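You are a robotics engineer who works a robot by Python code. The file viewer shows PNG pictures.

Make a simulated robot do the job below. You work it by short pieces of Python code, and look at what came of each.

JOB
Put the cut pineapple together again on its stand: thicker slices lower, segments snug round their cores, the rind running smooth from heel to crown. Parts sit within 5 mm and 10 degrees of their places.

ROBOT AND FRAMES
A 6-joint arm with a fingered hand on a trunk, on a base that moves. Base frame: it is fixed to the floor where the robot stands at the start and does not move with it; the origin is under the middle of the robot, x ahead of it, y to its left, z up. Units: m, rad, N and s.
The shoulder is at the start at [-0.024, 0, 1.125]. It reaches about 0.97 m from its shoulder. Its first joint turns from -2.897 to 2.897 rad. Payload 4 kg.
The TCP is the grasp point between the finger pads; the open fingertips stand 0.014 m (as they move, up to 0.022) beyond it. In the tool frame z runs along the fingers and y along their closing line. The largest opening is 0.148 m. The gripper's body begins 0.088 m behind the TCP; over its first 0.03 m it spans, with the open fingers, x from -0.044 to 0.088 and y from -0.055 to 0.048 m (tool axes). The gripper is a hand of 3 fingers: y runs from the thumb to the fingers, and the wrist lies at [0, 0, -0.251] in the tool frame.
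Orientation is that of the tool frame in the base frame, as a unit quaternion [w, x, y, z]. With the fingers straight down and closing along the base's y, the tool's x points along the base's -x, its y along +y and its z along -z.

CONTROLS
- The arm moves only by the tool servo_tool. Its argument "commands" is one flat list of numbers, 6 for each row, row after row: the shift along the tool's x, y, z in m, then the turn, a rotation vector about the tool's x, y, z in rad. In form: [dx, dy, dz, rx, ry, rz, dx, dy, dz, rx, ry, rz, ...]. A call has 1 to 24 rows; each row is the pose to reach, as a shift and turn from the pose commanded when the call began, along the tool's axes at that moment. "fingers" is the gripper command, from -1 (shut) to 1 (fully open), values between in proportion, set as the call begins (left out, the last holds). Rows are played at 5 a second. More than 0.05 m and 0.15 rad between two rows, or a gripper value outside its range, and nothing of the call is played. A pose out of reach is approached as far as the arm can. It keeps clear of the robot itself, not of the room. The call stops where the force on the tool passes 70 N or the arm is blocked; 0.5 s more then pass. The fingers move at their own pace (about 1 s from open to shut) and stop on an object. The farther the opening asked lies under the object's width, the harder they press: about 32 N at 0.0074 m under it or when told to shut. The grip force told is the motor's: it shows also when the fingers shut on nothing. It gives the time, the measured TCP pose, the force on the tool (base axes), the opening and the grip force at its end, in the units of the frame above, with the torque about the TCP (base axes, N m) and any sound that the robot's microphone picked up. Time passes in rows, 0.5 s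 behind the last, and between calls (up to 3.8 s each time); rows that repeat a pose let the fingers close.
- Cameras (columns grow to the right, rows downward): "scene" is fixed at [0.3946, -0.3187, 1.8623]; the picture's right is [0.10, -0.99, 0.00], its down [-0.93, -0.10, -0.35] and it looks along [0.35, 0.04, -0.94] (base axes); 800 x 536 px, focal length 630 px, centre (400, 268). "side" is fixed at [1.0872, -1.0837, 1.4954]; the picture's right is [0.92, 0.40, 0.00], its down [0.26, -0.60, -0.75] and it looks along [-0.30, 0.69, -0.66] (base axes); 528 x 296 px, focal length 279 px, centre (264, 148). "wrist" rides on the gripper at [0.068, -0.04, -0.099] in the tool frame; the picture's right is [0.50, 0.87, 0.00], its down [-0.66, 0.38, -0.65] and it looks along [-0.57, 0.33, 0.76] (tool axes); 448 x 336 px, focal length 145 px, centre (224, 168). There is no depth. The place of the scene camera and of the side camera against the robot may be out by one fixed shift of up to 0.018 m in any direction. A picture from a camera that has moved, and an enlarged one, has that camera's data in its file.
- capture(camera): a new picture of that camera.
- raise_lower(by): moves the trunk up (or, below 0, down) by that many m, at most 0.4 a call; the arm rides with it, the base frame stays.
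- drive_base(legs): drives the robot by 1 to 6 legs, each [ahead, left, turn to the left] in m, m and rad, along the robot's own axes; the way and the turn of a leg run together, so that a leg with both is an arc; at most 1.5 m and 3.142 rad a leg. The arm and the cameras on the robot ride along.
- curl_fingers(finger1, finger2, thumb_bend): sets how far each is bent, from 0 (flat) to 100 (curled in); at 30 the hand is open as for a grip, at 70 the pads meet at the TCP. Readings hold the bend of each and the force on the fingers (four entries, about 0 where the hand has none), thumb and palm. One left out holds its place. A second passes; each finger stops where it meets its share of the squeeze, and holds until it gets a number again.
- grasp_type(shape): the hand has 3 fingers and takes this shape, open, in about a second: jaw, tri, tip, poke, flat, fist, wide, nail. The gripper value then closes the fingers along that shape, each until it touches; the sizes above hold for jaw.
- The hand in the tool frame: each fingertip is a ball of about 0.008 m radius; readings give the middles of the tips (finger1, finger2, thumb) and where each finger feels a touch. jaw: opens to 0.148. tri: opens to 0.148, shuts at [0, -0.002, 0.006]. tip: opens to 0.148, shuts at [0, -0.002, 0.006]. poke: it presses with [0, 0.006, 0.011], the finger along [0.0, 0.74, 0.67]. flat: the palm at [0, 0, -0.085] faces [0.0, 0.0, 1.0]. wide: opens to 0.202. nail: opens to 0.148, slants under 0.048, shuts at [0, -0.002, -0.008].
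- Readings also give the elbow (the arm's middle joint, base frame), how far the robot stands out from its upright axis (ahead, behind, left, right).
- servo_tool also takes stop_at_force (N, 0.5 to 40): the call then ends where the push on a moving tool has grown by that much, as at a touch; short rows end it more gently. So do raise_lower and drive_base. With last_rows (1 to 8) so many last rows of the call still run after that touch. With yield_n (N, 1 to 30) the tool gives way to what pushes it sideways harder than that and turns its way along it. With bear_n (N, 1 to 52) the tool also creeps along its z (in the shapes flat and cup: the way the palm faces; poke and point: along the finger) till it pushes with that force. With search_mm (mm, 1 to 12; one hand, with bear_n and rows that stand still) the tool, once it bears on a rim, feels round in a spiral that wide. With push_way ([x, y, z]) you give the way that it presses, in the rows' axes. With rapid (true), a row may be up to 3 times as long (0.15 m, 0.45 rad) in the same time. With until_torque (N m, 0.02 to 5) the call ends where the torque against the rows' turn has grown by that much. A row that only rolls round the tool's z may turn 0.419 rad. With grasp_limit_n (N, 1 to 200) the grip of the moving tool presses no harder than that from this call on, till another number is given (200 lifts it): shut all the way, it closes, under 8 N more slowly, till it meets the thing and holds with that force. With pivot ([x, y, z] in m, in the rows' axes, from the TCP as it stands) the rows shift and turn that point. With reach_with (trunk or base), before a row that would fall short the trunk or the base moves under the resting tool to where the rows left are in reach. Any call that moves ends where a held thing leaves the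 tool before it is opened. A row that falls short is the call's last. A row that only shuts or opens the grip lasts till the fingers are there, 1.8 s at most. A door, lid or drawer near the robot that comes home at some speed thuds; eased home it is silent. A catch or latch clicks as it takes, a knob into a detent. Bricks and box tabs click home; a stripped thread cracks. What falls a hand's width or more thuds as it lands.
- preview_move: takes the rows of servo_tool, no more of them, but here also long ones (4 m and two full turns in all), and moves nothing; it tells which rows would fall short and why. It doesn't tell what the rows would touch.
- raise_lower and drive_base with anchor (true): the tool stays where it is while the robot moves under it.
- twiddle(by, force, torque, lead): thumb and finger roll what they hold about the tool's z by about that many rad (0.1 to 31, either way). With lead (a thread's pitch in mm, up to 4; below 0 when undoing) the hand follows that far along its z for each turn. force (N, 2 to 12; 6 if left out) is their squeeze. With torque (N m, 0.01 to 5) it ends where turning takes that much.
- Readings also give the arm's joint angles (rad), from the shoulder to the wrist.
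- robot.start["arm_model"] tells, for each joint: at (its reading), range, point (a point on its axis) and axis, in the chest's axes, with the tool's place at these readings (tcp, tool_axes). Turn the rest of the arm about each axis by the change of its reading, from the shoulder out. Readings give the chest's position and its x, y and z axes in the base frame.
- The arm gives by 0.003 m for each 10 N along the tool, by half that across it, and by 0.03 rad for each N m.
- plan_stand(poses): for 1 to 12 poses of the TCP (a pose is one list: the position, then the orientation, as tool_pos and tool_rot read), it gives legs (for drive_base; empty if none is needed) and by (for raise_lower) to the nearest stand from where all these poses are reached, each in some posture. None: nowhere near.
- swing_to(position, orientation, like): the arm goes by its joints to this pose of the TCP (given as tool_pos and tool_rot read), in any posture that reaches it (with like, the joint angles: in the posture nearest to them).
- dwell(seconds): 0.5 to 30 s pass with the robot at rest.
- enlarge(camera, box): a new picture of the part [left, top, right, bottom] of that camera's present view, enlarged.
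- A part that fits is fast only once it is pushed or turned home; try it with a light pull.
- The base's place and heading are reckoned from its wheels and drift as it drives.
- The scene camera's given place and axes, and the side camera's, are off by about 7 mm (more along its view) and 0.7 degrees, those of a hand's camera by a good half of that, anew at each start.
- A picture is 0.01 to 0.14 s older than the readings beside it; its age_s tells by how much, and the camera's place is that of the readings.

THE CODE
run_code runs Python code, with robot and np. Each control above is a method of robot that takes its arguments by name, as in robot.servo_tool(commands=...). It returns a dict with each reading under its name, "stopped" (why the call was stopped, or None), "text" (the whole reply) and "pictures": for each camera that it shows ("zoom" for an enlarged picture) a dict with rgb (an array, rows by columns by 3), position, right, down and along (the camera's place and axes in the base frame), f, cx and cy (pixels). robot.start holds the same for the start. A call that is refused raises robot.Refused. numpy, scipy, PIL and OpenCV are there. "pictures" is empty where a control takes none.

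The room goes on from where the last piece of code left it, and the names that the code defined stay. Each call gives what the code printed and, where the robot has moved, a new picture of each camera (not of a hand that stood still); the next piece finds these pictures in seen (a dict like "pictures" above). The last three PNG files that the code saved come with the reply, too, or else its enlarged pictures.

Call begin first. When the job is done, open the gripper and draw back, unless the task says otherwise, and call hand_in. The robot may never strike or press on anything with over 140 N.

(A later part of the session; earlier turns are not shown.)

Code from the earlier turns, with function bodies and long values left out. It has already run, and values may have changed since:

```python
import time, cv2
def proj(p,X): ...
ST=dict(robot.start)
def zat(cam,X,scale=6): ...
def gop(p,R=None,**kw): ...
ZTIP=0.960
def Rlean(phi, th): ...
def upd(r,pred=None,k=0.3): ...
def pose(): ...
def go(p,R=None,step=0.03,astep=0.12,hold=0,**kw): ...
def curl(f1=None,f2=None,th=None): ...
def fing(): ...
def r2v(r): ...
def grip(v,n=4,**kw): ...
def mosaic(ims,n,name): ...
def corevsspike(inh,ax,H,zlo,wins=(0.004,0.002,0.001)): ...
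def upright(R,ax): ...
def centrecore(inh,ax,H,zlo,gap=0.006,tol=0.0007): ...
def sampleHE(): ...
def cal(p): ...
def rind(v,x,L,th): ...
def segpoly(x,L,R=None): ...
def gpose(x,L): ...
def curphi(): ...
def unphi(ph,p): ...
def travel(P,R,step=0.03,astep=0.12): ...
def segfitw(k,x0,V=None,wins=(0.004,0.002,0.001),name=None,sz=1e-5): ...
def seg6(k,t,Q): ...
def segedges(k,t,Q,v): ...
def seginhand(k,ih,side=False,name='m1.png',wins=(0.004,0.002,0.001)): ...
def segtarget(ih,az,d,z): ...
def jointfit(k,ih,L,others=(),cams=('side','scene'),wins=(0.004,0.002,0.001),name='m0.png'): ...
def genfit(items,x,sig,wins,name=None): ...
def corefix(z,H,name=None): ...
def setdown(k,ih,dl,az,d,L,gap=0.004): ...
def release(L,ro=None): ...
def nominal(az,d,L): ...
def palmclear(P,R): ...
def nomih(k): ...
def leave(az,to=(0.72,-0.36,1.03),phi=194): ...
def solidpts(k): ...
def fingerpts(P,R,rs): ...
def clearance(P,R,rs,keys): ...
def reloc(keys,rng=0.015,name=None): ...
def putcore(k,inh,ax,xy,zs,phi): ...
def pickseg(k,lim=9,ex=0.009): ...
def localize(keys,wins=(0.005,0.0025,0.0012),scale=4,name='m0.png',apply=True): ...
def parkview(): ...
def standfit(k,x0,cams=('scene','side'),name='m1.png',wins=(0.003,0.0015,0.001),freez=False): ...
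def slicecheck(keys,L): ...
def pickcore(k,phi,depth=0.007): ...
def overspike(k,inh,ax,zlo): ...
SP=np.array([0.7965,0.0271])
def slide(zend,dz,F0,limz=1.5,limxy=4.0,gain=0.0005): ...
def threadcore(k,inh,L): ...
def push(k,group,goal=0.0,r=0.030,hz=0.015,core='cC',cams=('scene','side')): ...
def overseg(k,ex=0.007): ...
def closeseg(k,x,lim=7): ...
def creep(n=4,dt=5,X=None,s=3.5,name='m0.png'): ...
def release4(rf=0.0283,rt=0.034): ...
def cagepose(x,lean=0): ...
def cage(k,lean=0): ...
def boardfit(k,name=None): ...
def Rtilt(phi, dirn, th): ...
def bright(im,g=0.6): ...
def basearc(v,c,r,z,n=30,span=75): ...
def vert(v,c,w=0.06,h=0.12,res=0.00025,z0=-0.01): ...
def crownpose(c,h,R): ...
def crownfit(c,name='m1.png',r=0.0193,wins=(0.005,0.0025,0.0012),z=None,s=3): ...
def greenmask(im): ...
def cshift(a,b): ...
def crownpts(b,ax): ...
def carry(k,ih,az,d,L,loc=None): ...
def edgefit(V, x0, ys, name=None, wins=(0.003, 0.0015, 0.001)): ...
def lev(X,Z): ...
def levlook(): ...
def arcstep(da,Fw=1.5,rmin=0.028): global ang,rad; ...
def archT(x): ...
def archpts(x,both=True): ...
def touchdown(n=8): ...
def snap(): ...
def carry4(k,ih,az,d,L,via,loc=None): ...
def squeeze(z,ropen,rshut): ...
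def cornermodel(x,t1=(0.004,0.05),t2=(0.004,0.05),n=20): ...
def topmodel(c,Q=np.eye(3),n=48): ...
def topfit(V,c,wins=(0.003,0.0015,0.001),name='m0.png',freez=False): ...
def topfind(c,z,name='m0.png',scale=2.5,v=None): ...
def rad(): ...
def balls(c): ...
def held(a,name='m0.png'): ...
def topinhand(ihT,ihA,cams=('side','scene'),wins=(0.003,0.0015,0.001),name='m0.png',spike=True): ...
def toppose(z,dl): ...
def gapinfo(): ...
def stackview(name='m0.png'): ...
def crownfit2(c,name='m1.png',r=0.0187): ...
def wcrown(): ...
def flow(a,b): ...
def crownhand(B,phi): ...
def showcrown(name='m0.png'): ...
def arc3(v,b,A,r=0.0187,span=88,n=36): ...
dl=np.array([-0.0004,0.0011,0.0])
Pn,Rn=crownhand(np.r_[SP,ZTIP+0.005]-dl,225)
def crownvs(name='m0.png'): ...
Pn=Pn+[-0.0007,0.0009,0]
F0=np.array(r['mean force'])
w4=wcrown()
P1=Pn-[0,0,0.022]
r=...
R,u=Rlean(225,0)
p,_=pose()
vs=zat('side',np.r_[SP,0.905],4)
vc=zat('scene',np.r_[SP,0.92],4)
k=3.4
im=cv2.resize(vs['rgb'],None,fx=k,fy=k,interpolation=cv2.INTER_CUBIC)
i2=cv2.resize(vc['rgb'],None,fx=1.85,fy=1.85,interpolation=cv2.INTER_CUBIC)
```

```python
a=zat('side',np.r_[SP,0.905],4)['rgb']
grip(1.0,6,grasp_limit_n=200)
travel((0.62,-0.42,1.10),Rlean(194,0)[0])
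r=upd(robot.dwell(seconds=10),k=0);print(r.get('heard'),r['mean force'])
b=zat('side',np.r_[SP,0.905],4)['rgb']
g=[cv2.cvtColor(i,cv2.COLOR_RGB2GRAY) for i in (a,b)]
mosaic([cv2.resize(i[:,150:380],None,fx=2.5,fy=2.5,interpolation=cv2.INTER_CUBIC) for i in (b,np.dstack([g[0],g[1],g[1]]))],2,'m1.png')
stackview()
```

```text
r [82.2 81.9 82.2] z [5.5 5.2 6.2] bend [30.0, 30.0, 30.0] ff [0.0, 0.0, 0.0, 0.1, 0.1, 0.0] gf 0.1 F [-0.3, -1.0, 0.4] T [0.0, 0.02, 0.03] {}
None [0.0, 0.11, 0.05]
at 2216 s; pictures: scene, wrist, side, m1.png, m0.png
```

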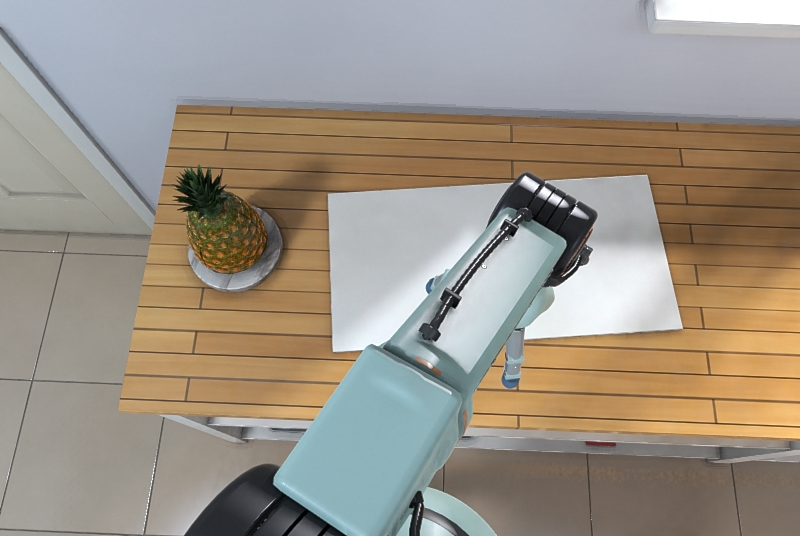

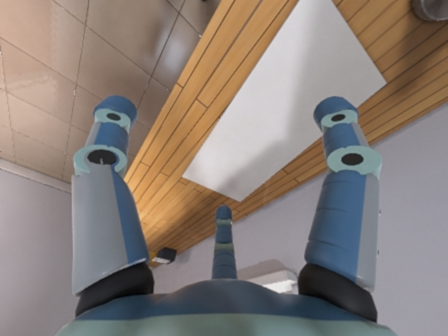

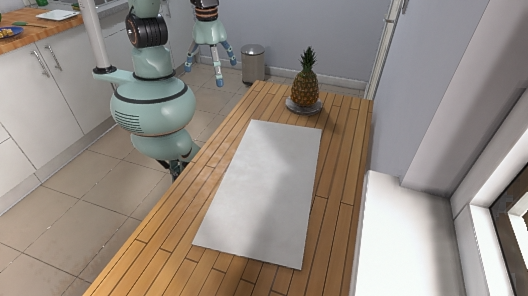

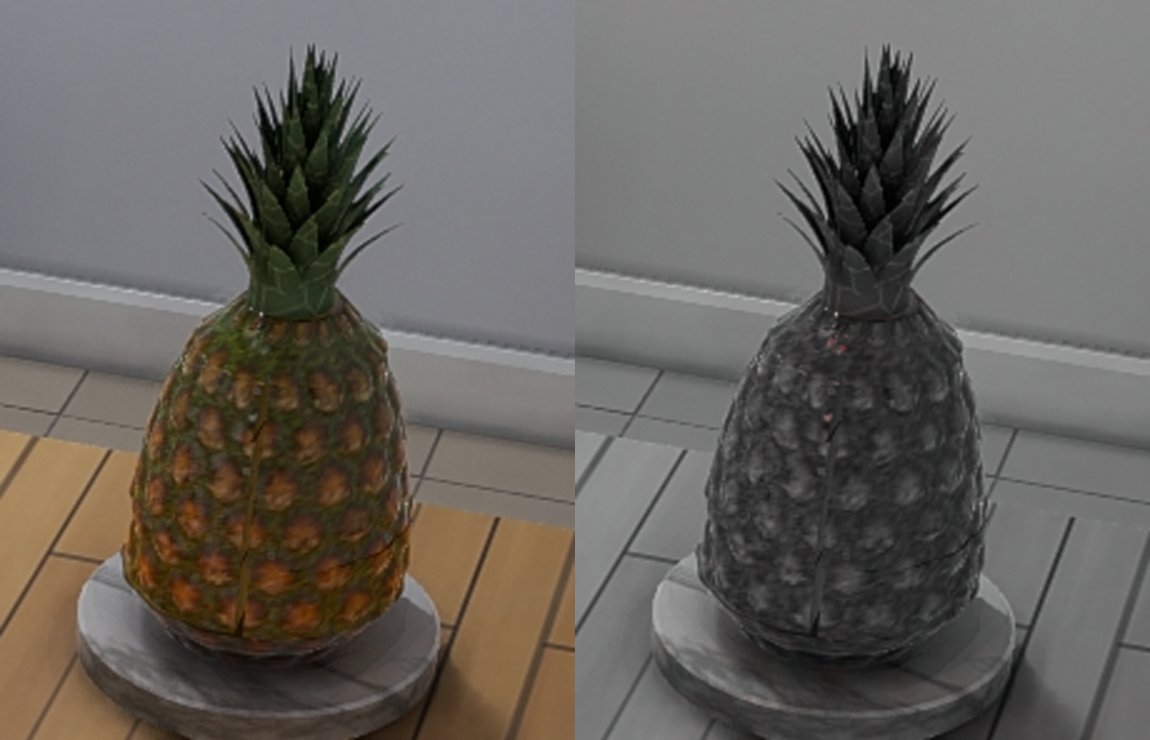

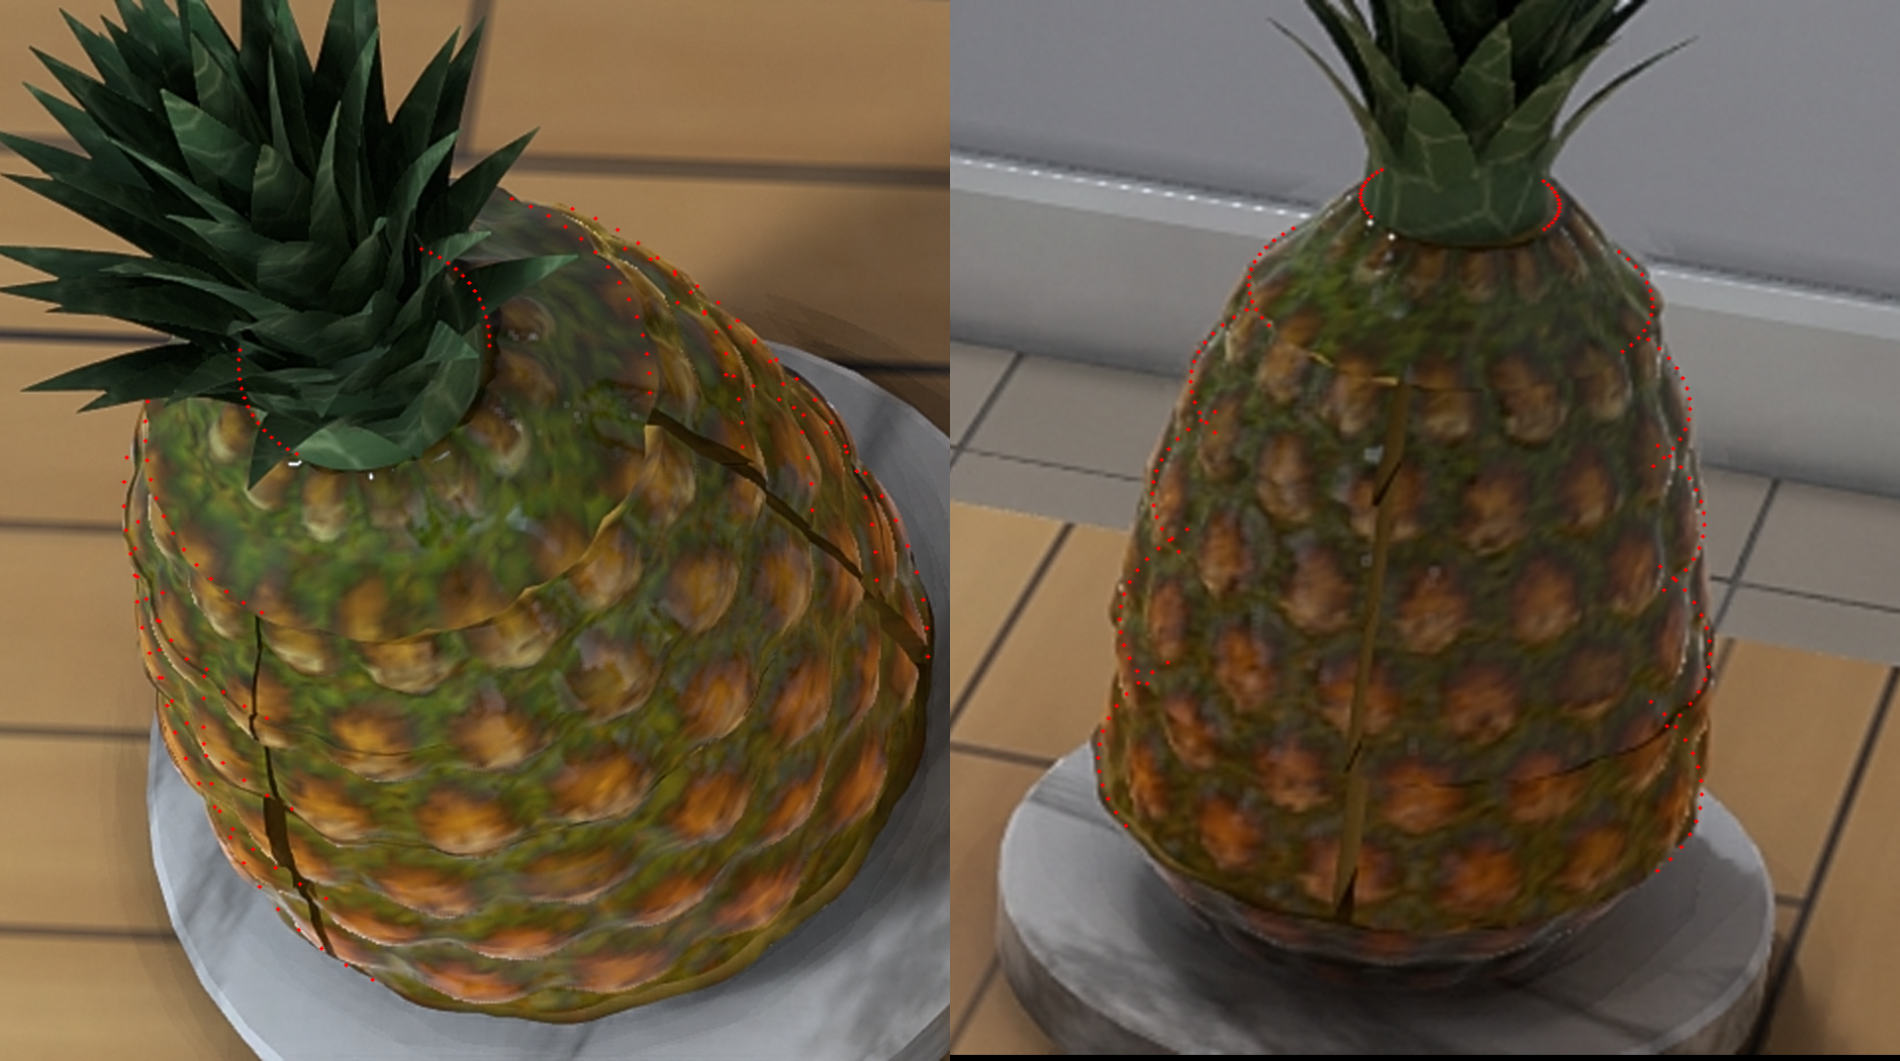

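Request:
hand_in()

```text
Handed in.
```

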